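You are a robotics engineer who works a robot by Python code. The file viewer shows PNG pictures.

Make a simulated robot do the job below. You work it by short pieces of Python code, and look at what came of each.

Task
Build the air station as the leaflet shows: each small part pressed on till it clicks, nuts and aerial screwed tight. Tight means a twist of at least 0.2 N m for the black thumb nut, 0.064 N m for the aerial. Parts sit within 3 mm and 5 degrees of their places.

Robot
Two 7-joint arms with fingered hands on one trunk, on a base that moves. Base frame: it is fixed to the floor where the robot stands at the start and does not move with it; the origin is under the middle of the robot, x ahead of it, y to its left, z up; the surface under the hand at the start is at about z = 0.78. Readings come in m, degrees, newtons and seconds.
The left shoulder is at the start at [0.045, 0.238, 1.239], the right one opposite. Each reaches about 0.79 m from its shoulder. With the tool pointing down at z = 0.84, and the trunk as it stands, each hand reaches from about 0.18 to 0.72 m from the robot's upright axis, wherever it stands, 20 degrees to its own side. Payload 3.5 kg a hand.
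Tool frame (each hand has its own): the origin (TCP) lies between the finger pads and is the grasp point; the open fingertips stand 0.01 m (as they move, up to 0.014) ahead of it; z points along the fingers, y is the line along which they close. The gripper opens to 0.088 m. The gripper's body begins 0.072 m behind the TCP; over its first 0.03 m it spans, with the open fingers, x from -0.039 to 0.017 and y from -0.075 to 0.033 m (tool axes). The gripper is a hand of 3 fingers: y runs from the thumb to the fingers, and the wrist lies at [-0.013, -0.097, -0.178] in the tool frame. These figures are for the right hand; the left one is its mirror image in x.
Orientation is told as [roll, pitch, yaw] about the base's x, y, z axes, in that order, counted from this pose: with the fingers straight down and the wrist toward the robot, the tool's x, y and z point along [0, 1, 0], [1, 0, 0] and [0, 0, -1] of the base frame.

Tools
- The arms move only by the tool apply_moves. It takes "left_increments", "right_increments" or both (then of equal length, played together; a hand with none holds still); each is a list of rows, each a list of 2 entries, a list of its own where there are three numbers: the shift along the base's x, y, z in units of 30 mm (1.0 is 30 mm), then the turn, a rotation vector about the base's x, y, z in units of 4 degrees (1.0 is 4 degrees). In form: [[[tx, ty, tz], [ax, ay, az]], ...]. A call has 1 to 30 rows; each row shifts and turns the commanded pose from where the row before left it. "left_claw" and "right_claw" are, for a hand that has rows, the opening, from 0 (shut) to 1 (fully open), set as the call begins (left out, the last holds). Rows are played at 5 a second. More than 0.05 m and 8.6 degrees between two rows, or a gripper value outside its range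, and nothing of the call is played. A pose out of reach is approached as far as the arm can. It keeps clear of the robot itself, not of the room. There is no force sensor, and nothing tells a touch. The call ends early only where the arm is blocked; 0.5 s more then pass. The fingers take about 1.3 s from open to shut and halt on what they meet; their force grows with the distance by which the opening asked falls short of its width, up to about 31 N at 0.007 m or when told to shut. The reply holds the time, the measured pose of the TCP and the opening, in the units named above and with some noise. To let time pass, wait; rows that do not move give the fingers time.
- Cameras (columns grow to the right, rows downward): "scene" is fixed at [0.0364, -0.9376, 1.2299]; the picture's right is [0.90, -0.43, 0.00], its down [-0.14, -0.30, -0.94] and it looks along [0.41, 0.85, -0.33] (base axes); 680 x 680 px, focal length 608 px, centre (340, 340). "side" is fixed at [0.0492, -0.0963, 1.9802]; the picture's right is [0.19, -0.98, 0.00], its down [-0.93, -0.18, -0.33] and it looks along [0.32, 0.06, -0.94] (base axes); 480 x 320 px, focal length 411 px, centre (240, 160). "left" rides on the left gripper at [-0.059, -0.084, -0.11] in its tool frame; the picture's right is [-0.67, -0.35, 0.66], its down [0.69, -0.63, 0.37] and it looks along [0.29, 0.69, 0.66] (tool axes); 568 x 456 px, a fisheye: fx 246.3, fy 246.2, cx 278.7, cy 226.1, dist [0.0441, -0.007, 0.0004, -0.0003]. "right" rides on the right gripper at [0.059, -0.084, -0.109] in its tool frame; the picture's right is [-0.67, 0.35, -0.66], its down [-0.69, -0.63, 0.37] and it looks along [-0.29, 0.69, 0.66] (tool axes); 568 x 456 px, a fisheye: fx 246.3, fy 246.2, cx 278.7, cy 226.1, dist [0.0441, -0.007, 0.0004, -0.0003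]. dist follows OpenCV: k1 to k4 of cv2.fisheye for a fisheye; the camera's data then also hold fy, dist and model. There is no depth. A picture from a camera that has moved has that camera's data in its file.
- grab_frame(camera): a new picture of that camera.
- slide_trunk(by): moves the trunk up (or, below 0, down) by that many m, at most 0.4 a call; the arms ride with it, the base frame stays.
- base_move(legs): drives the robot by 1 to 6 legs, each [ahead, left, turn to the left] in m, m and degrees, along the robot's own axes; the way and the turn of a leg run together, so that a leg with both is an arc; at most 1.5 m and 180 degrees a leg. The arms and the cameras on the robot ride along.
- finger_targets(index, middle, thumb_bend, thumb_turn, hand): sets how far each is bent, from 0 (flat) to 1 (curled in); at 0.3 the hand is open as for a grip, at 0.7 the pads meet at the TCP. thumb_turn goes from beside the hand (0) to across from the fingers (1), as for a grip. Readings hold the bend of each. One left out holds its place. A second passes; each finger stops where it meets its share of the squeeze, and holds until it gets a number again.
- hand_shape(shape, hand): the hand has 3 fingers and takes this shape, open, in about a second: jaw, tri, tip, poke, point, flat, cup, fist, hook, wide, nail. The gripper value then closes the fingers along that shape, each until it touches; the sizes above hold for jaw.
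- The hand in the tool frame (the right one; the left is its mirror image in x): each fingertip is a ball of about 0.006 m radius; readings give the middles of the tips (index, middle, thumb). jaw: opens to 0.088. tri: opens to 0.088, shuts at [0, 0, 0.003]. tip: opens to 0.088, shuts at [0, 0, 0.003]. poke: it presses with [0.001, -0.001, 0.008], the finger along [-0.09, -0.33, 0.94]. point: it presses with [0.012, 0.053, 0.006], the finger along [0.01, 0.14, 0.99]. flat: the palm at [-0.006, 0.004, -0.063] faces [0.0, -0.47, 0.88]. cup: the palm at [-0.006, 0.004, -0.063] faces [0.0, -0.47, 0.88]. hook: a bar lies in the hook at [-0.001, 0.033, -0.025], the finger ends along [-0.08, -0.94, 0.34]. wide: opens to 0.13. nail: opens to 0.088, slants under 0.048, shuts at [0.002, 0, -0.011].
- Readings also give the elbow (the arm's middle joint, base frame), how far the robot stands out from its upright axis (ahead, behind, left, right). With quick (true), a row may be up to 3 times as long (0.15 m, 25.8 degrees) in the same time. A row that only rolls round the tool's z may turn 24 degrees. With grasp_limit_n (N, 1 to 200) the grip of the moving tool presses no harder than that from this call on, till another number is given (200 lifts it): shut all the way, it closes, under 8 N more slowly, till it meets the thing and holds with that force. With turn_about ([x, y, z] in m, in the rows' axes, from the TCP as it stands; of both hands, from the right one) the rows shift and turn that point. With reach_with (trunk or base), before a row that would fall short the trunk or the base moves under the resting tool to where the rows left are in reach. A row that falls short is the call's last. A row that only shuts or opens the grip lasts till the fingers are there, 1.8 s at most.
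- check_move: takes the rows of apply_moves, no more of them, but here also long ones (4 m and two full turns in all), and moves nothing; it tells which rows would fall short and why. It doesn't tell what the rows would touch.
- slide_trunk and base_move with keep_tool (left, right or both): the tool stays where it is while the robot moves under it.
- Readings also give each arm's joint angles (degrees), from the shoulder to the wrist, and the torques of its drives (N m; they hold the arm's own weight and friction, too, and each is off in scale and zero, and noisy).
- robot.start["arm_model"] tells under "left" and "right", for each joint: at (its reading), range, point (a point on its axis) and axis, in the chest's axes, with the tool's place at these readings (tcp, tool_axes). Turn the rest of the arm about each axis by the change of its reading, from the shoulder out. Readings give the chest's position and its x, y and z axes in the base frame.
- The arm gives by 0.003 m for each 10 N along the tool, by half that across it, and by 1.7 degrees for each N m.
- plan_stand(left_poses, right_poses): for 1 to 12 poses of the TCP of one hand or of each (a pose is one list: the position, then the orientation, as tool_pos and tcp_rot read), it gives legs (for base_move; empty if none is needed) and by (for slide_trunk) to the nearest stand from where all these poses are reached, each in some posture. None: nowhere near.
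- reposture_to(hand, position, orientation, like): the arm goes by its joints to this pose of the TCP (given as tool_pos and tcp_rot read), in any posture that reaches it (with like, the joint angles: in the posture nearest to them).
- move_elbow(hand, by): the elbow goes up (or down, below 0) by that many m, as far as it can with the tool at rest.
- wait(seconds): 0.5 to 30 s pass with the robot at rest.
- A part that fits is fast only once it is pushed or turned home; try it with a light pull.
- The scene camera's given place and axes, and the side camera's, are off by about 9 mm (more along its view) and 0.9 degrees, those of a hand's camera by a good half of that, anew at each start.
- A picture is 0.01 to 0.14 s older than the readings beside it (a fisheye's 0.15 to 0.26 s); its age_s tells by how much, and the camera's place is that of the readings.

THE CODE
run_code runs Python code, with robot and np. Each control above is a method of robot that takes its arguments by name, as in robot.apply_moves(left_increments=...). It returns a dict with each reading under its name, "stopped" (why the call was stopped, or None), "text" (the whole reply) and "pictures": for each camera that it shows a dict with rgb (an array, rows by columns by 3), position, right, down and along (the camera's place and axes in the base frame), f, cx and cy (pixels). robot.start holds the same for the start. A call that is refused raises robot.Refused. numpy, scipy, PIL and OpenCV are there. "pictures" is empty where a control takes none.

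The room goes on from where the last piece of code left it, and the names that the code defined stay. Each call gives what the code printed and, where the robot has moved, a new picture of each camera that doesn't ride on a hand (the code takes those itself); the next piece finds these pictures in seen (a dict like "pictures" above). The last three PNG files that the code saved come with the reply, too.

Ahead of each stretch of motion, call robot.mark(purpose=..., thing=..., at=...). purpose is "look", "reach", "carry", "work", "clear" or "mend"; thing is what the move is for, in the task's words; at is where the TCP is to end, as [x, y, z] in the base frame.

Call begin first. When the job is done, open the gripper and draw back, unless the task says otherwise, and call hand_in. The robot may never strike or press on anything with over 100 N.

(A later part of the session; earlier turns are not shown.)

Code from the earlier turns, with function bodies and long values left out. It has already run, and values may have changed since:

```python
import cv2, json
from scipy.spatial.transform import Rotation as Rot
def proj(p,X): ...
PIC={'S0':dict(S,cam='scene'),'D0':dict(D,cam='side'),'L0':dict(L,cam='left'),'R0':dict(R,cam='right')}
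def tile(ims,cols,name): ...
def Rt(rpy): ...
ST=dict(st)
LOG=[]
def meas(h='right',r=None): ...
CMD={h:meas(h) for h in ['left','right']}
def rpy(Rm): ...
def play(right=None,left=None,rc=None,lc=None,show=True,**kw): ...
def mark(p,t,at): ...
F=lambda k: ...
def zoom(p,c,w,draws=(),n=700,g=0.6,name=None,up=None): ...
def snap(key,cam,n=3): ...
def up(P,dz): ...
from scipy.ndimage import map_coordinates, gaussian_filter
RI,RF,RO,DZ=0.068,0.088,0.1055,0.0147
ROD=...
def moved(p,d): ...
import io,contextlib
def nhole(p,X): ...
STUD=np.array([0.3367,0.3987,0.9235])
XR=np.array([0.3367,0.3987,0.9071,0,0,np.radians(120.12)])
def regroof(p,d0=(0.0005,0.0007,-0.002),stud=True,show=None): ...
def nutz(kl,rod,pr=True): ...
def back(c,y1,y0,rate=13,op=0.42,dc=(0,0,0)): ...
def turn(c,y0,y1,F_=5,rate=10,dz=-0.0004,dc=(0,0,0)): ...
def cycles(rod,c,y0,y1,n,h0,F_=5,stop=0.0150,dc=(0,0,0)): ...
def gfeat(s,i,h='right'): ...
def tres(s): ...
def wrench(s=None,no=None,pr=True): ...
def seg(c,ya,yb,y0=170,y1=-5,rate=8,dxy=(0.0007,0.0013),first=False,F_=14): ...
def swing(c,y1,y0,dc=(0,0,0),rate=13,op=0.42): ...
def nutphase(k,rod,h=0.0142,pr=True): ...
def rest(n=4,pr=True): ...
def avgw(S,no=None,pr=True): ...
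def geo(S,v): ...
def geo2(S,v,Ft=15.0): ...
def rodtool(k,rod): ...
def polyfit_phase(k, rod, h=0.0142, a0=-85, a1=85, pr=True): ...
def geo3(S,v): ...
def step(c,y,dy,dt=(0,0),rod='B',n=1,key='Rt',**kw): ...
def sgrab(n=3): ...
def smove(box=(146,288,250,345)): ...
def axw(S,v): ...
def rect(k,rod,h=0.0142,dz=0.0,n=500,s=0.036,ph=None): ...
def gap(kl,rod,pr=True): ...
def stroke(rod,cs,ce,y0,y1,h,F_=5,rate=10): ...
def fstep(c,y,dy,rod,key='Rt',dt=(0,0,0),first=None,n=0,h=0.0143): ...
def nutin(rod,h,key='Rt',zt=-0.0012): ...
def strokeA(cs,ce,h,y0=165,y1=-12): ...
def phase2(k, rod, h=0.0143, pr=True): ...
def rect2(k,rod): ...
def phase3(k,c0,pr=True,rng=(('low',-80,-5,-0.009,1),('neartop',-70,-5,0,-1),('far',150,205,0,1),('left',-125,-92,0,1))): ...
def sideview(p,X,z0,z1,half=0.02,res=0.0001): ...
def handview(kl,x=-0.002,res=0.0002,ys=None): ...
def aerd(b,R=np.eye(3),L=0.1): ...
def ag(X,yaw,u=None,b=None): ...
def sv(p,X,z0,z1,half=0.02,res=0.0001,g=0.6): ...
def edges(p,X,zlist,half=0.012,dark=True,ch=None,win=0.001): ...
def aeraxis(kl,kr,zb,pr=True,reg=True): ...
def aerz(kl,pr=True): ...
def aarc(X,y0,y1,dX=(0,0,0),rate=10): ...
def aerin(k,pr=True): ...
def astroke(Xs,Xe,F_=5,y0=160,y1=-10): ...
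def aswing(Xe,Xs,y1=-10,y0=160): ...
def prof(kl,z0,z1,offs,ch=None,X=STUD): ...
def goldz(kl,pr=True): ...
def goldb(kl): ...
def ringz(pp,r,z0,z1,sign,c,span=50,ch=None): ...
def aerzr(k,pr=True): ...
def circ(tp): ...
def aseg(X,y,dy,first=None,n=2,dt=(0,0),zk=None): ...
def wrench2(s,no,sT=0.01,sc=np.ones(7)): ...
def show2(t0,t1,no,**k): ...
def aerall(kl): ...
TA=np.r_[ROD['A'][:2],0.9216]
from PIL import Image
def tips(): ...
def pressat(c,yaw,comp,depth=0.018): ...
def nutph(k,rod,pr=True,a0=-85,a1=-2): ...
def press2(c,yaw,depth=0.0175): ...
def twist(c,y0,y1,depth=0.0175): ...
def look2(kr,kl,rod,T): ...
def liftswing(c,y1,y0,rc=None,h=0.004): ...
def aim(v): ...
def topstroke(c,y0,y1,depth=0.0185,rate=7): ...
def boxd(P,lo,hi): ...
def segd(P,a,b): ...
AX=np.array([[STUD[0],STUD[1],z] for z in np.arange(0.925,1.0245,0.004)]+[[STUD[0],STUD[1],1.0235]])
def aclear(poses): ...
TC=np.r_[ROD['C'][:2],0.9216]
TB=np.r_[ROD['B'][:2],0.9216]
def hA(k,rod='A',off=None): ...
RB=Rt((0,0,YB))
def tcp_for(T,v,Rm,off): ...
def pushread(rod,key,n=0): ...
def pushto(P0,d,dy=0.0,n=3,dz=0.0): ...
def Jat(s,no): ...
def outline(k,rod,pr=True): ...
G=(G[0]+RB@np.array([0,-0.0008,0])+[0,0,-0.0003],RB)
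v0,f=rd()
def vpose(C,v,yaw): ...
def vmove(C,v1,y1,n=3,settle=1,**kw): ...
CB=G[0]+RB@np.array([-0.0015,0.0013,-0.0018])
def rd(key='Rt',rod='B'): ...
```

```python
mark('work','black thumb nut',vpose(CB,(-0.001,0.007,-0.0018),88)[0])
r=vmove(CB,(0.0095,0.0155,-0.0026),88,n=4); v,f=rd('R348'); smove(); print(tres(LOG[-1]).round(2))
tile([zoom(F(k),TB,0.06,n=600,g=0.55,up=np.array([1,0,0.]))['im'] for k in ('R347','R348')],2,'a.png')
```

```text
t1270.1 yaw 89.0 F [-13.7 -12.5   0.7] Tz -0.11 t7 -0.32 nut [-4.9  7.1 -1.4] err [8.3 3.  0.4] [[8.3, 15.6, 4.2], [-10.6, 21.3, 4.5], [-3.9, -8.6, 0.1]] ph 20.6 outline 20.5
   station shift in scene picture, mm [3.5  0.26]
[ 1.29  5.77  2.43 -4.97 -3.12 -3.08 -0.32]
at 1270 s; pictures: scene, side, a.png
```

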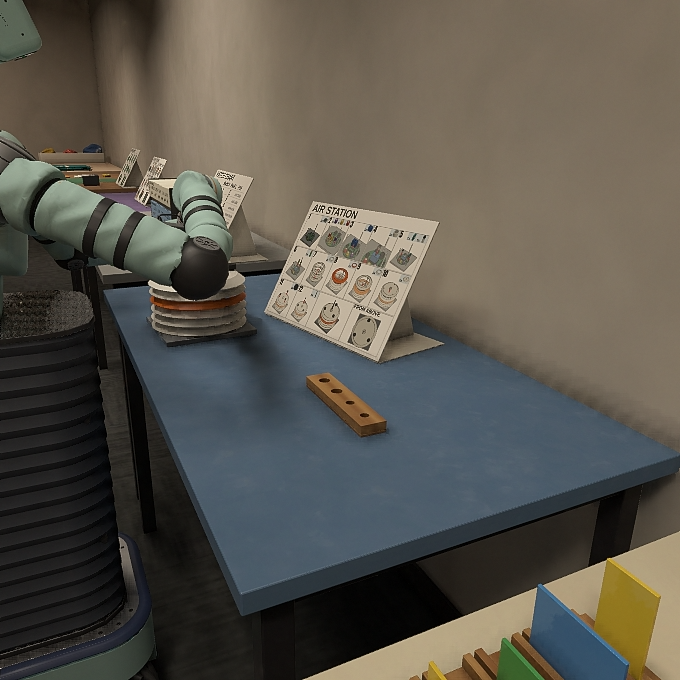

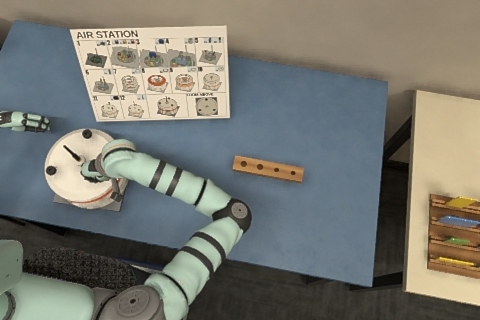

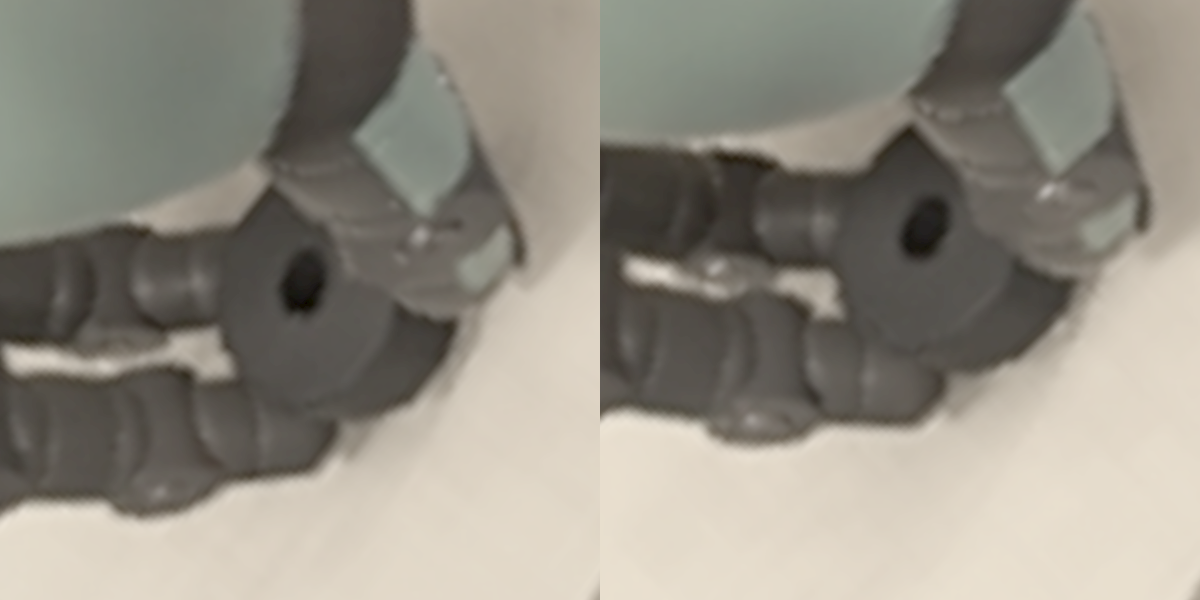

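```python
pm,Rm=meas(); P=CMD['right']; Q=(pm+P[1]@np.array([-0.0015,0.0055,0])+[0.0005,0,0.0008],P[1]); mark('mend','black thumb nut',Q[0])
play(right=[(P[0]+(Q[0]-P[0])*u,P[1]) for u in (0.35,0.75,1.0,1.0)],show=False); v,f=rd()
play(right=[Q]*4,rc=0.38); print(tips()); snap('R349','right',n=16); snap('L221','left',n=16); smove()
Image.fromarray(PIC['R349']['rgb']).resize((1136,912),Image.LANCZOS).save('a.png'); Image.fromarray(PIC['L221']['rgb']).resize((1136,912),Image.LANCZOS).save('b.png')
```

```text
t1271.2 yaw 88.1 F [-5.   3.2  1.1] Tz -0.02 t7 -0.11 nut [-6.8  3.7 -1.6] err [ 3.1 -0.9  0.5] [[7.9, 11.4, 3.1], [-9.4, 18.0, 4.1], [-4.3, -12.6, 1.9]] ph 18.5 outline 19.1
t1273.0 right [0.2995 0.3256 0.9201] [ 0.1  0.1 87.9] err mm [-1.6 -0.8 -1.4] w 0.0343 q [63, 38, -51, 119, 98, -84, 20] el [0.25, -0.04, 1.02]
[[4.5, 23.4, 3.1], [-9.0, 23.1, 5.0], [-0.7, -22.9, 2.1]]
   station shift in scene picture, mm [3.3  0.31]
at 1273 s; pictures: scene, side, a.png, b.png
```

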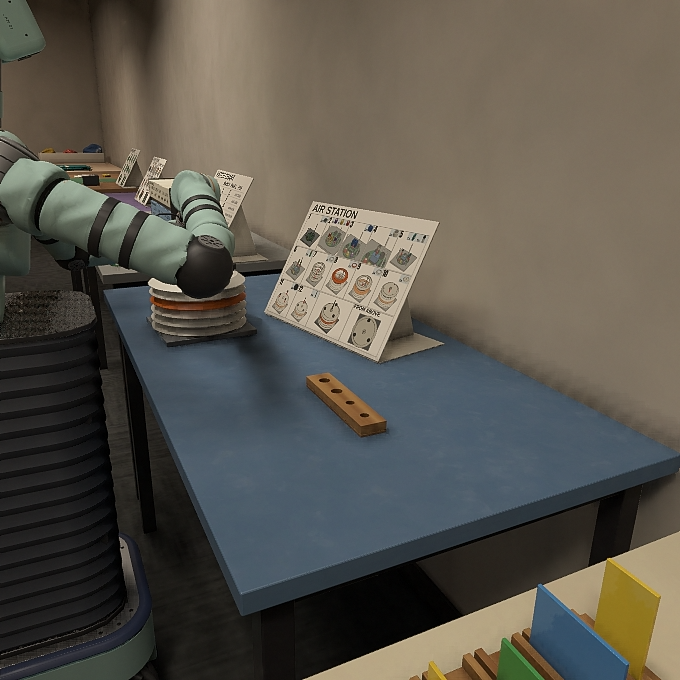

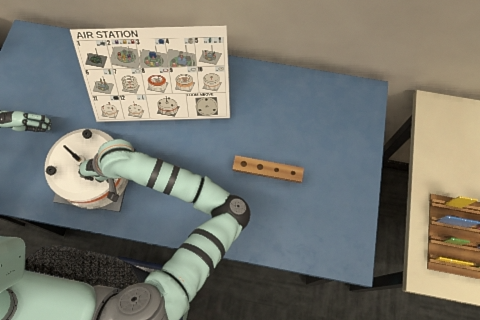

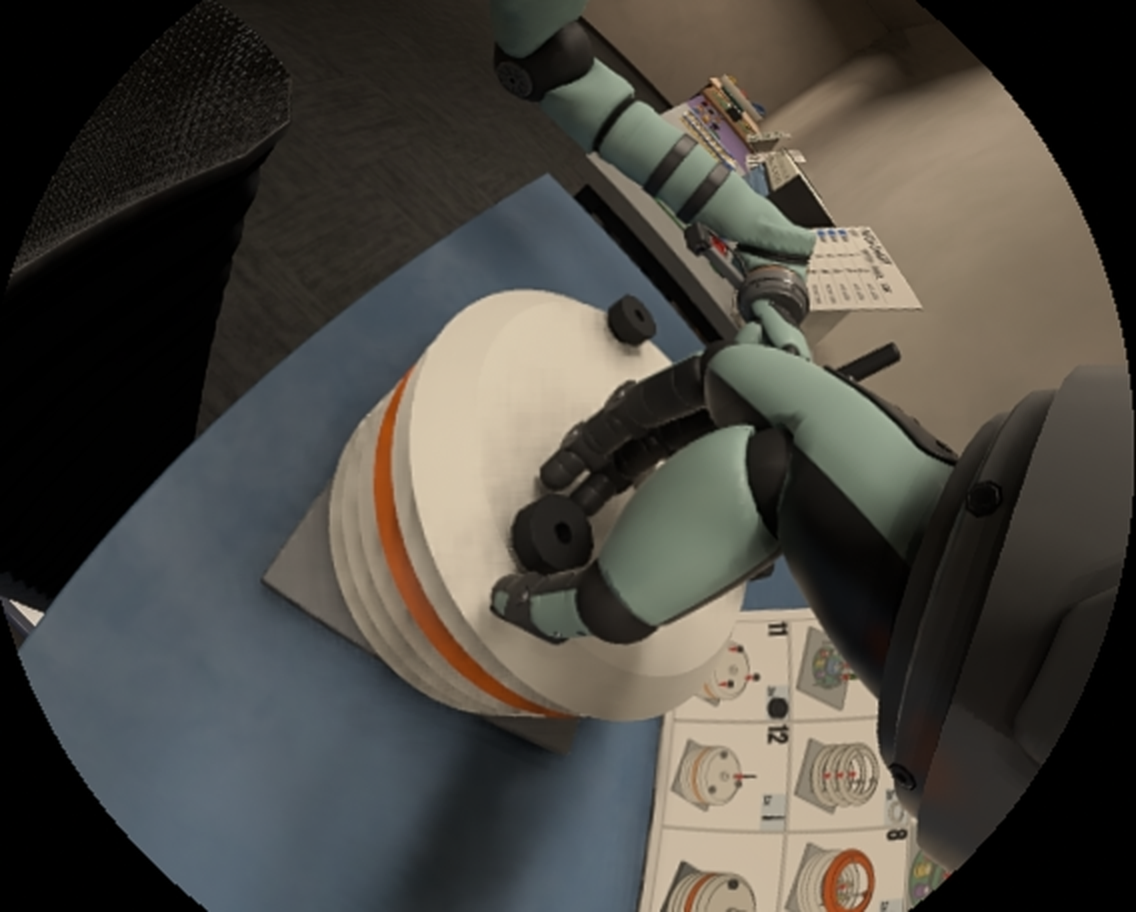

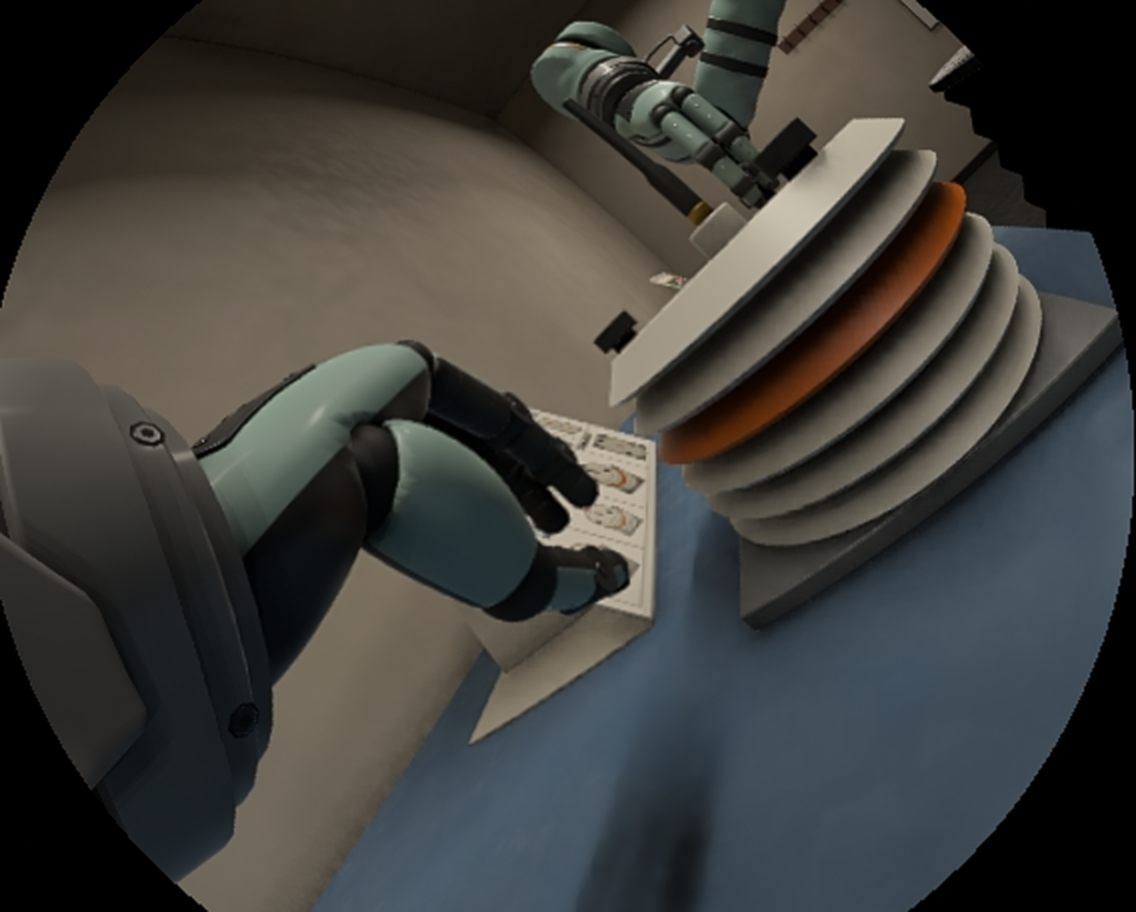

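```python
print(XR)
old=[k for k in PIC if k.startswith('R') and PIC[k].get('cam')=='right' and np.linalg.norm(np.array(PIC[k]['st']['right_tool_pos'])[:2]-ROD['B'][:2])<0.012 and abs(PIC[k]['st']['right_tcp_rot'][2]-90)<14 and PIC[k]['st']['right_tool_pos'][2]<0.96]
for k in old[-8:]:
    p=F(k); print(k,'t%.0f yaw %.0f'%(PIC[k]['st']['time'],PIC[k]['st']['right_tcp_rot'][2]),end=' '); d=regroof(p,d0=(-0.004,0.004,-0.002) if PIC[k]['st']['time']>1269.5 else (0.0005,0.0007,-0.002)); pp=moved(p,d)
    print([ (nhole(pp,np.r_[ROD[r][:2],0.9216])[:2]*1000).round(1) for r in 'BA'])
p=F('R349'); d=regroof(p,d0=(-0.004,0.004,-0.002)); pp=moved(p,d)
q=zoom(pp,np.r_[STUD[:2],0.9074]+[-0.03,0,0],0.3,[('circ',np.r_[ROD[r][:2],0.9216],0.013,(255,255,0)) for r in 'ABC']+[('circ',np.r_[XR[:2],0.9074],RF,(0,255,255))],n=1100,g=0.7,name='a.png')
```

```text
[0.3367 0.3987 0.9071 0.     0.     2.0965]
R222 t804 yaw 80 reg mm [-0.1 -1.4 -1.4] n 91 med 0.58 | [array([297.2, 332.5]), array([301.2, 460. ])]
R233 t825 yaw 95 reg mm [-0.6 -1.  -1.6] n 86 med 0.70 | [array([297.7, 332.4]), array([309.8, 462.6])]
R234 t827 yaw 95 reg mm [ 1.6 -1.7 -0.9] n 86 med 0.54 | [array([297.6, 332.3]), array([308.7, 459.4])]
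R235 t828 yaw 87 reg mm [-0.1 -2.1 -2.1] n 89 med 0.63 | [array([297.8, 332.6]), array([300. , 458.4])]
R236 t829 yaw 79 reg mm [ 0.6 -1.1 -1.2] n 90 med 0.64 | [array([297.5, 332.4]), array([300.6, 459.8])]
R347 t1269 yaw 102 reg mm [-1.6  1.  -0.4] n 99 med 0.77 | [array([297.2, 332.6]), array([312. , 469.2])]
R348 t1270 yaw 89 reg mm [-5.2  3.2 -0.7] n 95 med 0.62 | [array([298.7, 331.7]), array([296.7, 468.5])]
R349 t1273 yaw 88 reg mm [-2.5  2.  -1.1] n 90 med 0.57 | [array([300.8, 330.6]), array([294.5, 466.8])]
reg mm [-2.5  2.  -1.1] n 90 med 0.57 |
at 1273 s; pictures: a.png
```

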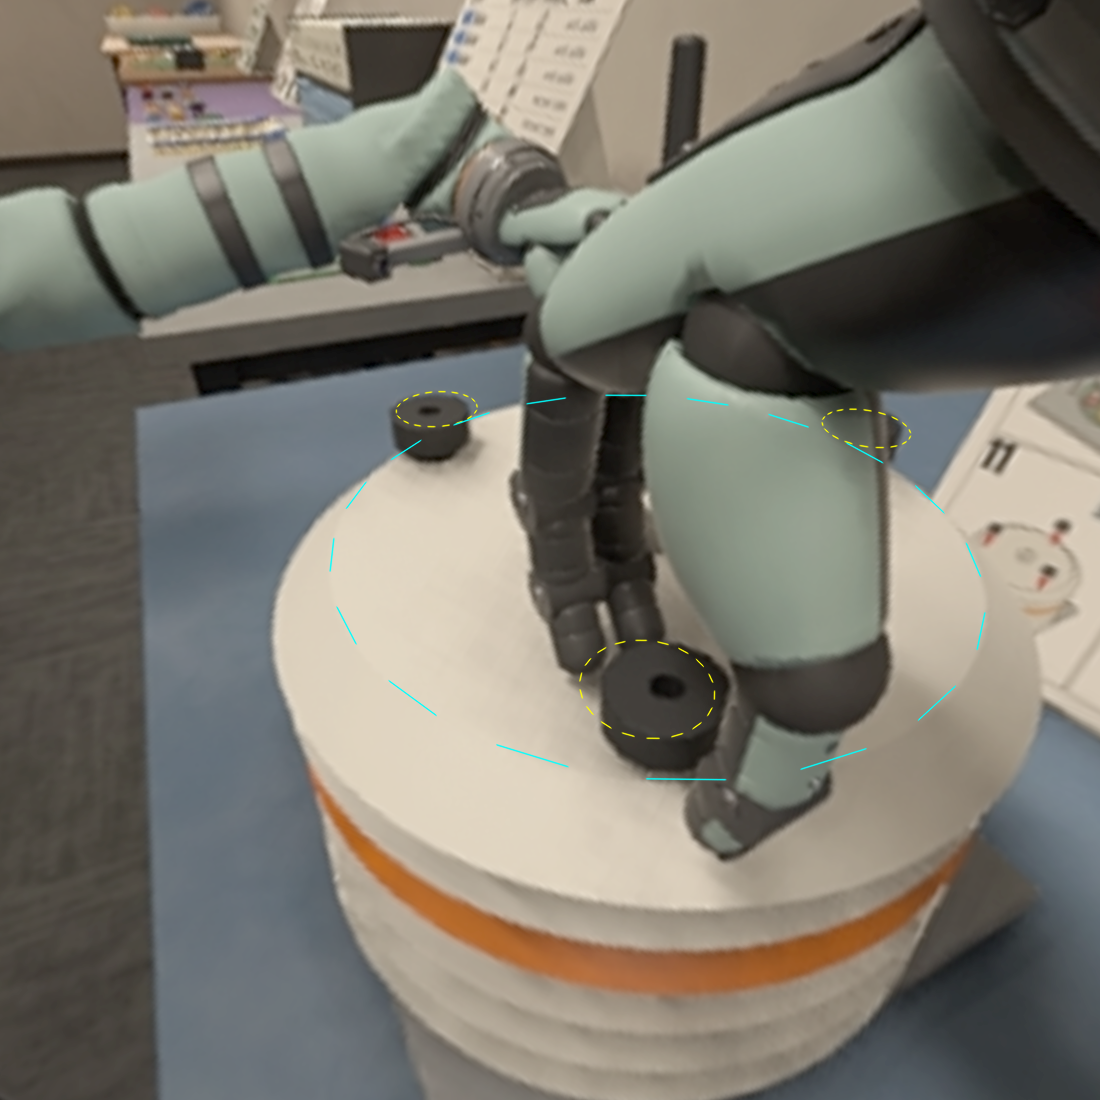

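```python
PSI=0.0; OLD=dict(XR=XR.copy(),STUD=STUD.copy(),ROD={k:np.array(v).copy() for k,v in ROD.items()})
def shift_station(dxy,psi):
    global XR,STUD,TA,TB,TC,AX,PSI
    c=XR[:2].copy(); R2=Rot.from_euler('z',psi,degrees=True).as_matrix()[:2,:2]; f=lambda p:np.r_[c+np.array(dxy)+R2@(np.array(p[:2])-c),np.array(p)[2:]]
    for k in ROD: ROD[k]=f(ROD[k])
    STUD=f(STUD); XR=XR.copy(); XR[:2]=c+dxy; XR[5]+=np.radians(psi); PSI+=psi
    TA,TB,TC=[np.r_[ROD[k][:2],0.9216] for k in 'ABC']; AX=np.array([[STUD[0],STUD[1],z] for z in list(np.arange(0.925,1.0245,0.004))+[1.0235]])
shift_station(np.array([0.0033,-0.0036]),2.6); print(ROD,STUD)
d=regroof(F('R349')); print(nhole(moved(F('R349'),d),TB)); nutphase('R349','B'); outline('R349','B'); phase2('R349','B'); tile([rect('R349','B')],1,'a.png')
```

```text
{'A': array([0.2975, 0.462 , 0.    ]), 'B': array([0.3037, 0.327 , 0.    ]), 'C': array([0.4175, 0.3998, 0.    ])} [0.34   0.3951 0.9235]
reg mm [ 0.8 -1.6 -1.1] n 90 med 0.54 | [0.3041 0.327  0.9216]
    in tool [-4.2  2.2 -2.3] phase 23.7 amp 0.15
R349 n 77 phase 20.3 rest [ 0.51 -0.46 13.16  9.65] rms 0.13
R349 ['low 23.5 (0.12)', 'neartop 21.6 (0.16)', 'far 18.3 (0.32)', 'left 21.0 (0.16)']
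at 1273 s; pictures: a.png
```

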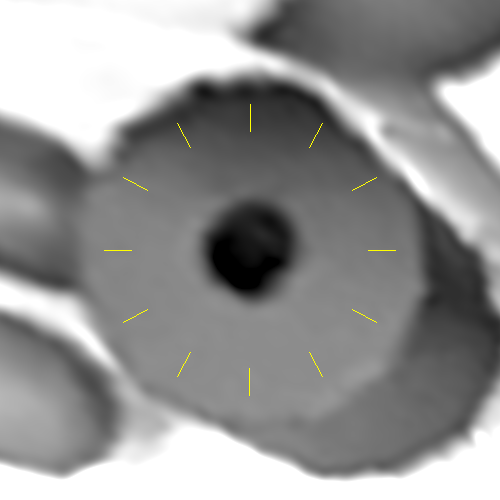

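```python
v,ph=nutphase('R349','B',pr=False); CB=CMD['right'][0]+CMD['right'][1]@v; print(CB)
mark('reach','black thumb nut',vpose(CB,(0.0,-0.002,-0.002),128)[0])
print(aclear([vpose(CB,(0.0,-0.002,-0.002),y) for y in (88,100,110,128)]))
vmove(CB,(0.0003,-0.002,-0.0017),128,n=5,settle=2,rc=0.42); v,f=rd('R350'); SREF=sgrab()
zoom(F('R350'),TB,0.07,n=700,g=0.55,name='a.png');
```

```text
[0.3053 0.3285 0.9238]
[ 5 18 19 25]
t1274.5 yaw 127.8 F [-0.2 -0.1 -0.5] Tz -0.05 t7 0.04 nut [ 1.6 -2.6 -1.9] err [0.3 1.1 0.8] [[5.2, 24.3, 3.1], [-9.1, 23.5, 3.8], [-0.3, -25.8, 2.2]] ph 20.9 outline 19.5
at 1275 s; pictures: scene, side, a.png
```

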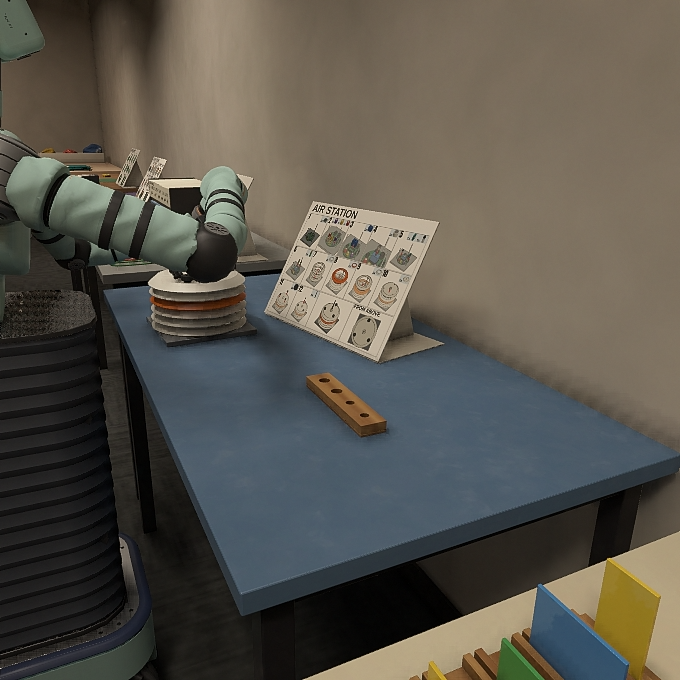

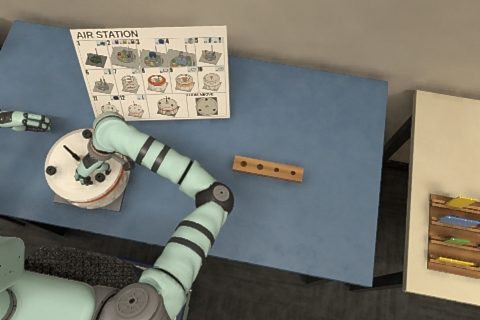

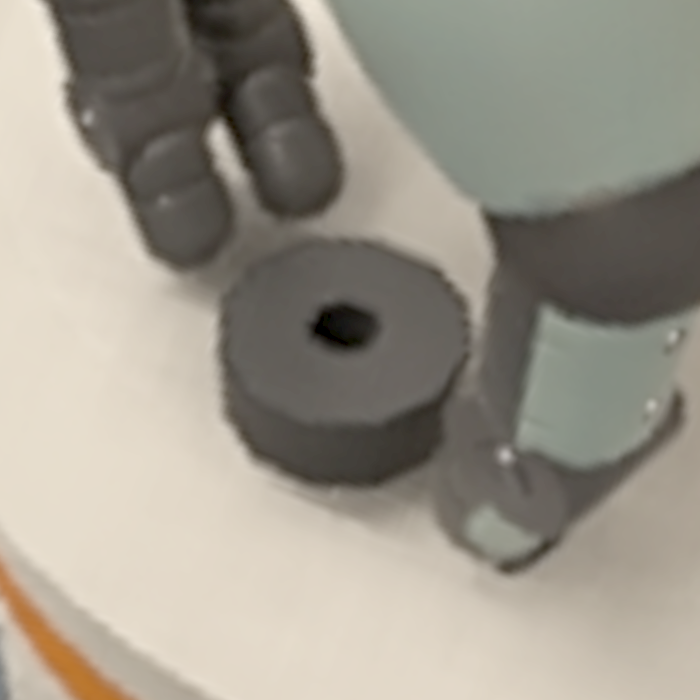

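```python
CB=CMD['right'][0]+CMD['right'][1]@v
mark('work','black thumb nut',vpose(CB,(0.0,0.002,-0.002),118)[0])
vmove(CB,(0.001,-0.002,-0.0019),128,n=2,settle=2,rc=0.0,grasp_limit_n=200); v,f=rd()
vmove(CB,(0.0045,0.0055,-0.002),119,n=4); v,f=rd('R351')
zoom(F('R351'),TB,0.07,n=700,g=0.55,name='a.png');
```

```text
t1276.4 yaw 127.7 F [ 1.1 -0.9 -0. ] Tz -0.02 t7 0.05 nut [ 1.2 -1.6 -1.7] err [0.7 1.8 0.4] [[4.4, 13.7, 2.6], [-8.9, 10.1, 2.5], [0.0, -18.1, 2.0]] ph 16.0 outline 21.0
t1277.8 yaw 118.8 F [  2.  -13.4  -3.6] Tz 0.08 t7 -0.11 nut [ 3.1  2.4 -1.2] err [1.8 4.7 0.7] [[6.1, 16.3, 4.1], [-10.7, 8.9, 2.8], [-0.9, -14.5, 1.8]] ph 13.0 outline 20.4
at 1278 s; pictures: scene, side, a.png
```

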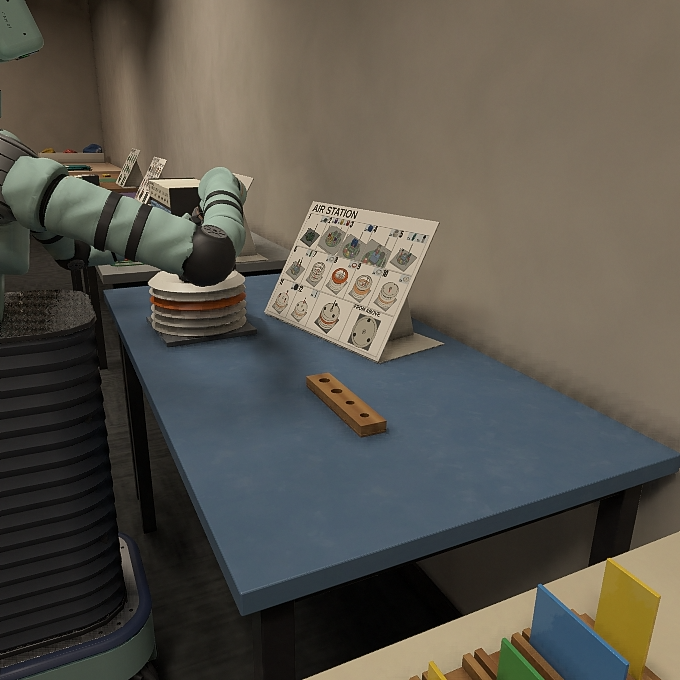

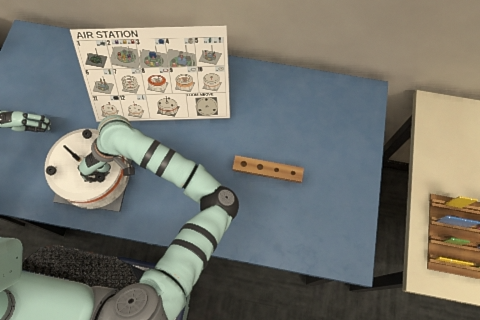

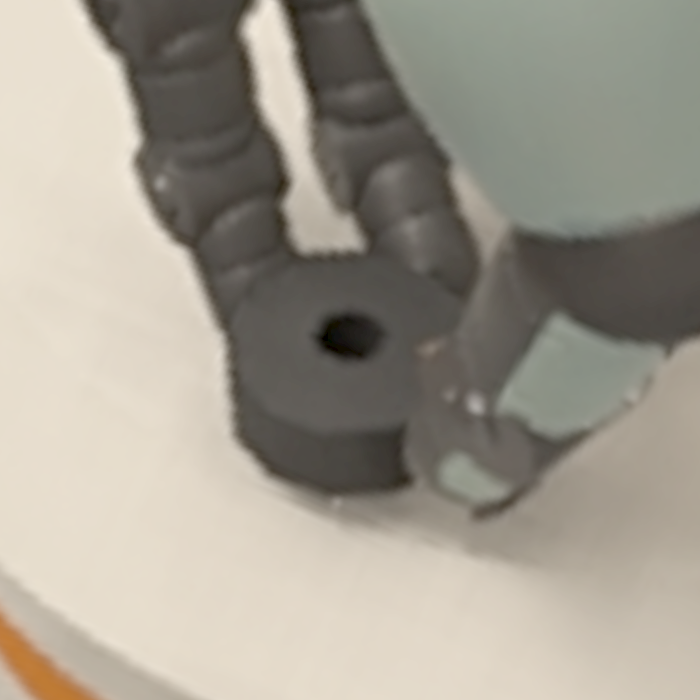

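```python
snap('R351','right',n=24)
def rect2(k,rod,dz,n=600,s=0.04):
    p=F(k)
    with contextlib.redirect_stdout(io.StringIO()): d=regroof(p)
    pp=moved(p,d); c=nhole(pp,np.r_[ROD[rod][:2],0.9216]); u=np.linspace(s/2,-s/2,n); X,Y_=np.meshgrid(u,u,indexing='ij')
    P=c+np.stack([X,Y_,0*X+dz],-1); U=proj(pp,P); g=pp['rgb'].astype(float).mean(2); V=map_coordinates(g,[U[...,1],U[...,0]],order=3)
    V=(np.clip((V-5)/150,0,1)**0.6*255).astype(np.uint8); im=np.dstack([V]*3).copy()
    for a in range(20,380,30):
        q=[(int(n/2-r*np.sin(np.radians(a))/s*n),int(n/2-r*np.cos(np.radians(a))/s*n)) for r in (0.0137,0.0155)]; cv2.line(im,q[0],q[1],(255,0,0),1)
    return im
tile([rect2(k,'B',dz) for dz in (0,-0.01) for k in ('R349','R350','R351')],3,'a.png'); outline('R351','B'); phase2('R351','B')
```

```text
R351 n 89 phase 20.4 rest [ 0.15  0.2  12.92 10.29] rms 0.25
R351 ['low 23.8 (0.17)', 'neartop 18.0 (0.14)', 'far 21.9 (0.28)', 'left 16.6 (0.06)']
at 1278 s; pictures: a.png
```

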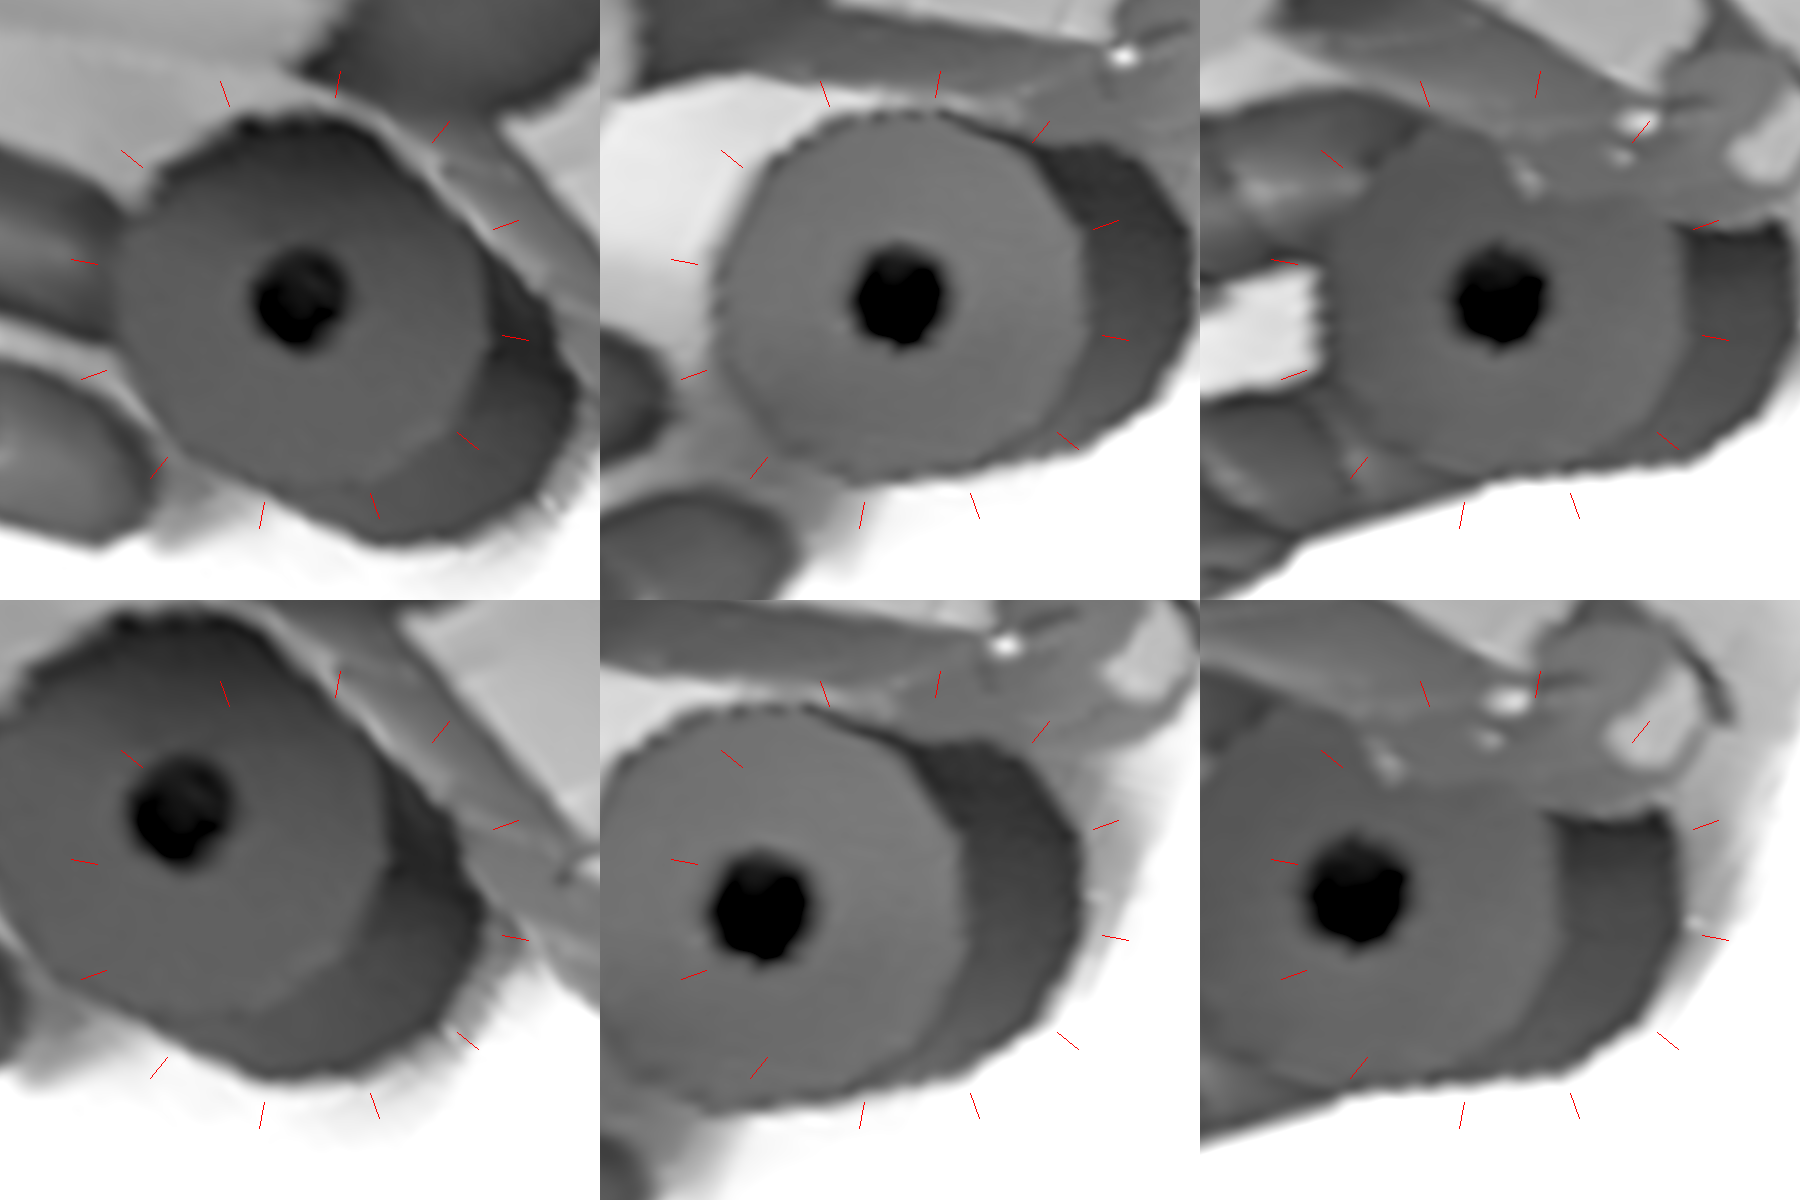

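```python
mark('work','black thumb nut',vpose(CB,(0.0,0.002,-0.002),105)[0])
vmove(CB,(0.0025,0.0055,-0.0025),105,n=4); v,f=rd('R352'); smove()
tile([zoom(F('R352'),TB,0.07,n=600,g=0.55)['im'],rect2('R352','B',0),rect2('R352','B',-0.01)],3,'a.png')
```

```text
t1279.2 yaw 105.0 F [  5.5 -16.3  -1. ] Tz 0.01 t7 -0.01 nut [ 2.4  2.3 -1.2] err [-0.3  5.1  0.4] [[7.3, 16.6, 4.2], [-6.8, 11.5, 4.4], [-2.9, -12.7, 2.0]] ph 21.6 outline 17.9
   station shift in scene picture, mm [-0.03 -0.06]
at 1279 s; pictures: scene, side, a.png
```

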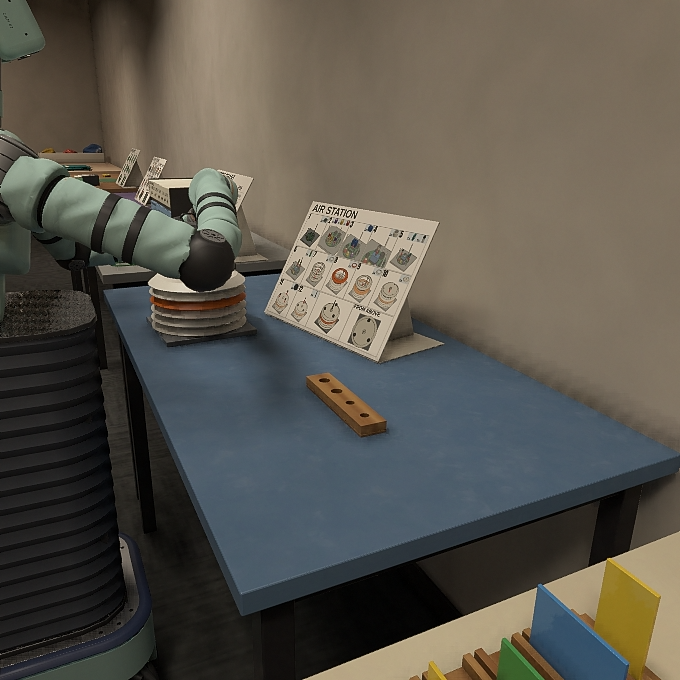

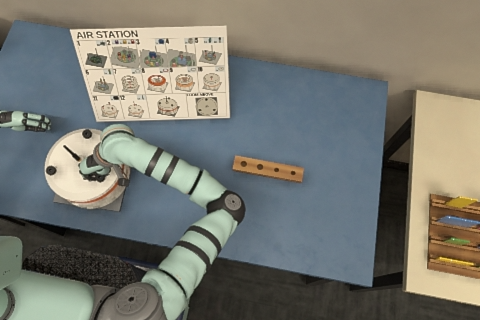

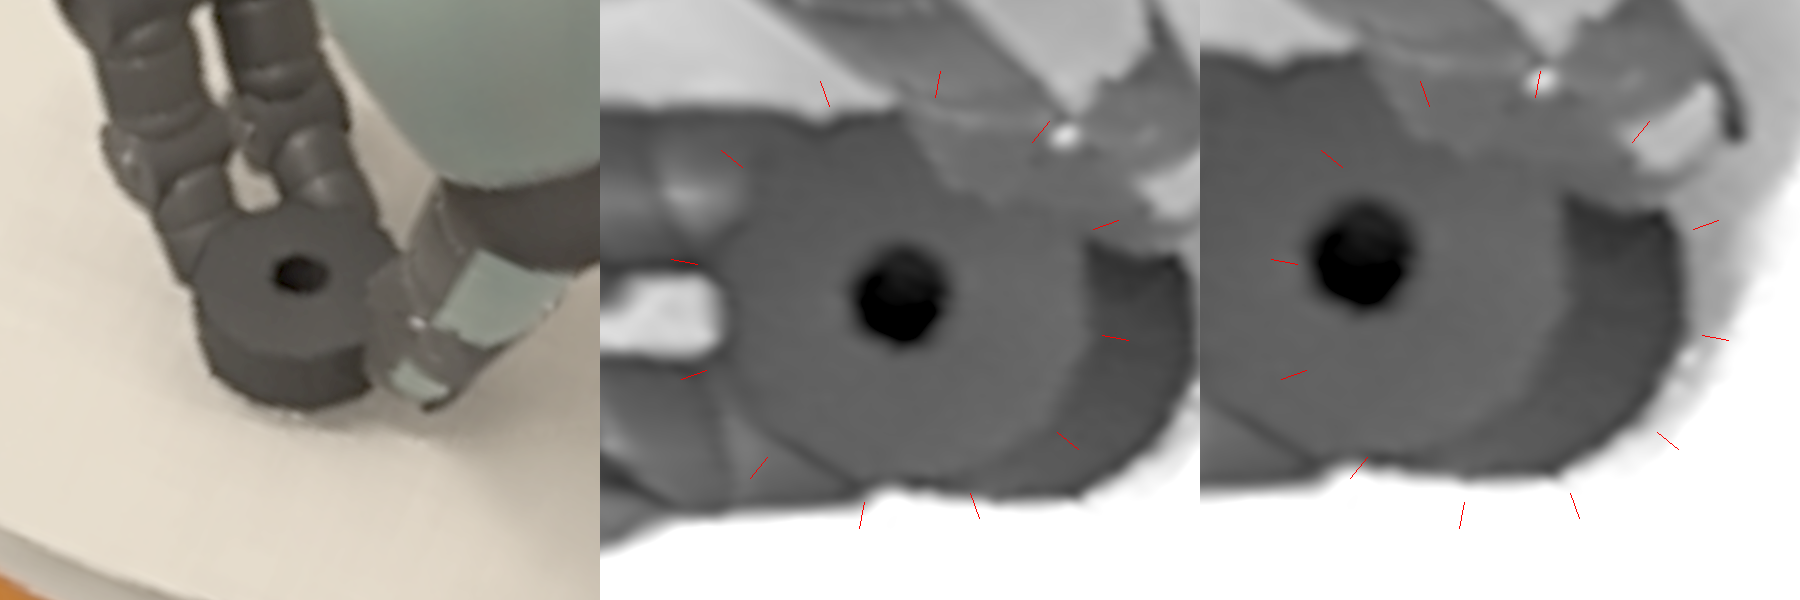

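```python
mark('work','black thumb nut',vpose(CB,(-0.003,0.001,-0.002),93)[0])
vmove(CB,(-0.003,0.001,-0.0025),93,n=4); v,f=rd('R353')
tile([zoom(F('R353'),TB,0.07,n=600,g=0.55)['im'],rect2('R353','B',0),rect2('R353','B',-0.01)],3,'a.png')
```

```text
t1280.3 yaw 93.1 F [  9.9 -10.9   0.9] Tz -0.16 t7 0.34 nut [ 0.6 -0.3 -1.8] err [-3.5  2.6  1.4] [[6.1, 13.7, 2.9], [-6.8, 11.5, 4.4], [-6.7, -14.7, 1.0]] ph 15.5 outline 14.6
at 1280 s; pictures: scene, side, a.png
```

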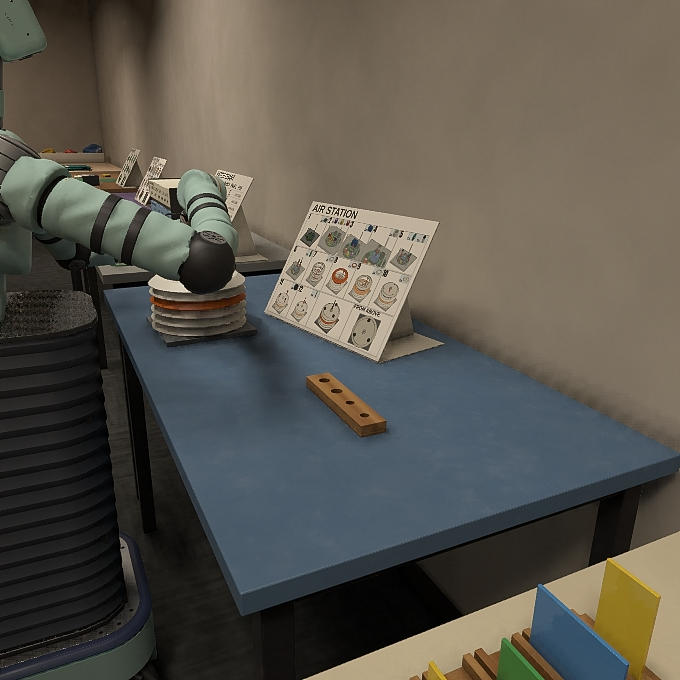

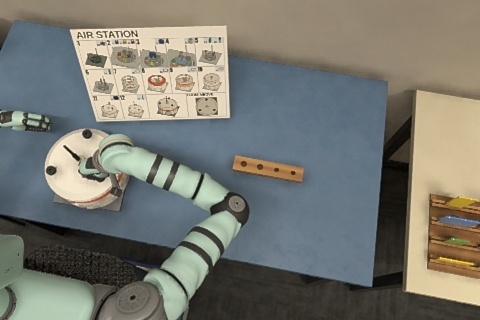

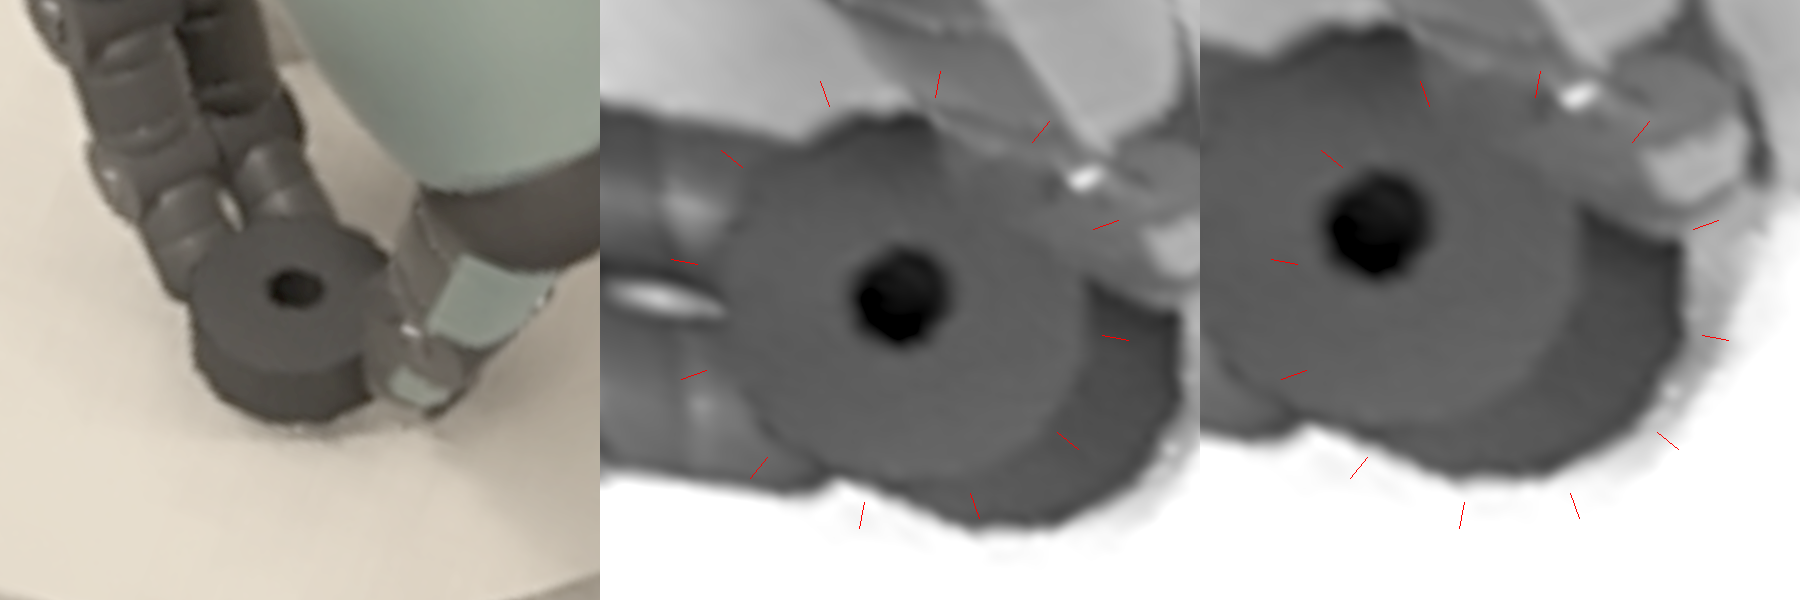

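```python
mark('work','black thumb nut',vpose(CB,(0,0,-0.002),81)[0])
vmove(CB,(-0.003,0.0005,-0.0025),81,n=4); v,f=rd('R354'); smove()
tile([zoom(F('R354'),TB,0.07,n=600,g=0.55)['im'],rect2('R354','B',0),rect2('R354','B',-0.01)],3,'a.png')
```

```text
t1281.5 yaw 81.4 F [ 7.6 -6.6  0.4] Tz -0.35 t7 0.45 nut [ 0.2 -0.3 -1.5] err [-3.3  2.3  1.4] [[6.1, 13.7, 2.9], [-8.4, 11.1, 4.2], [-6.7, -14.7, 1.0]] ph 9.0 outline 4.6
   station shift in scene picture, mm [-0.24 -0.21]
at 1281 s; pictures: scene, side, a.png
```

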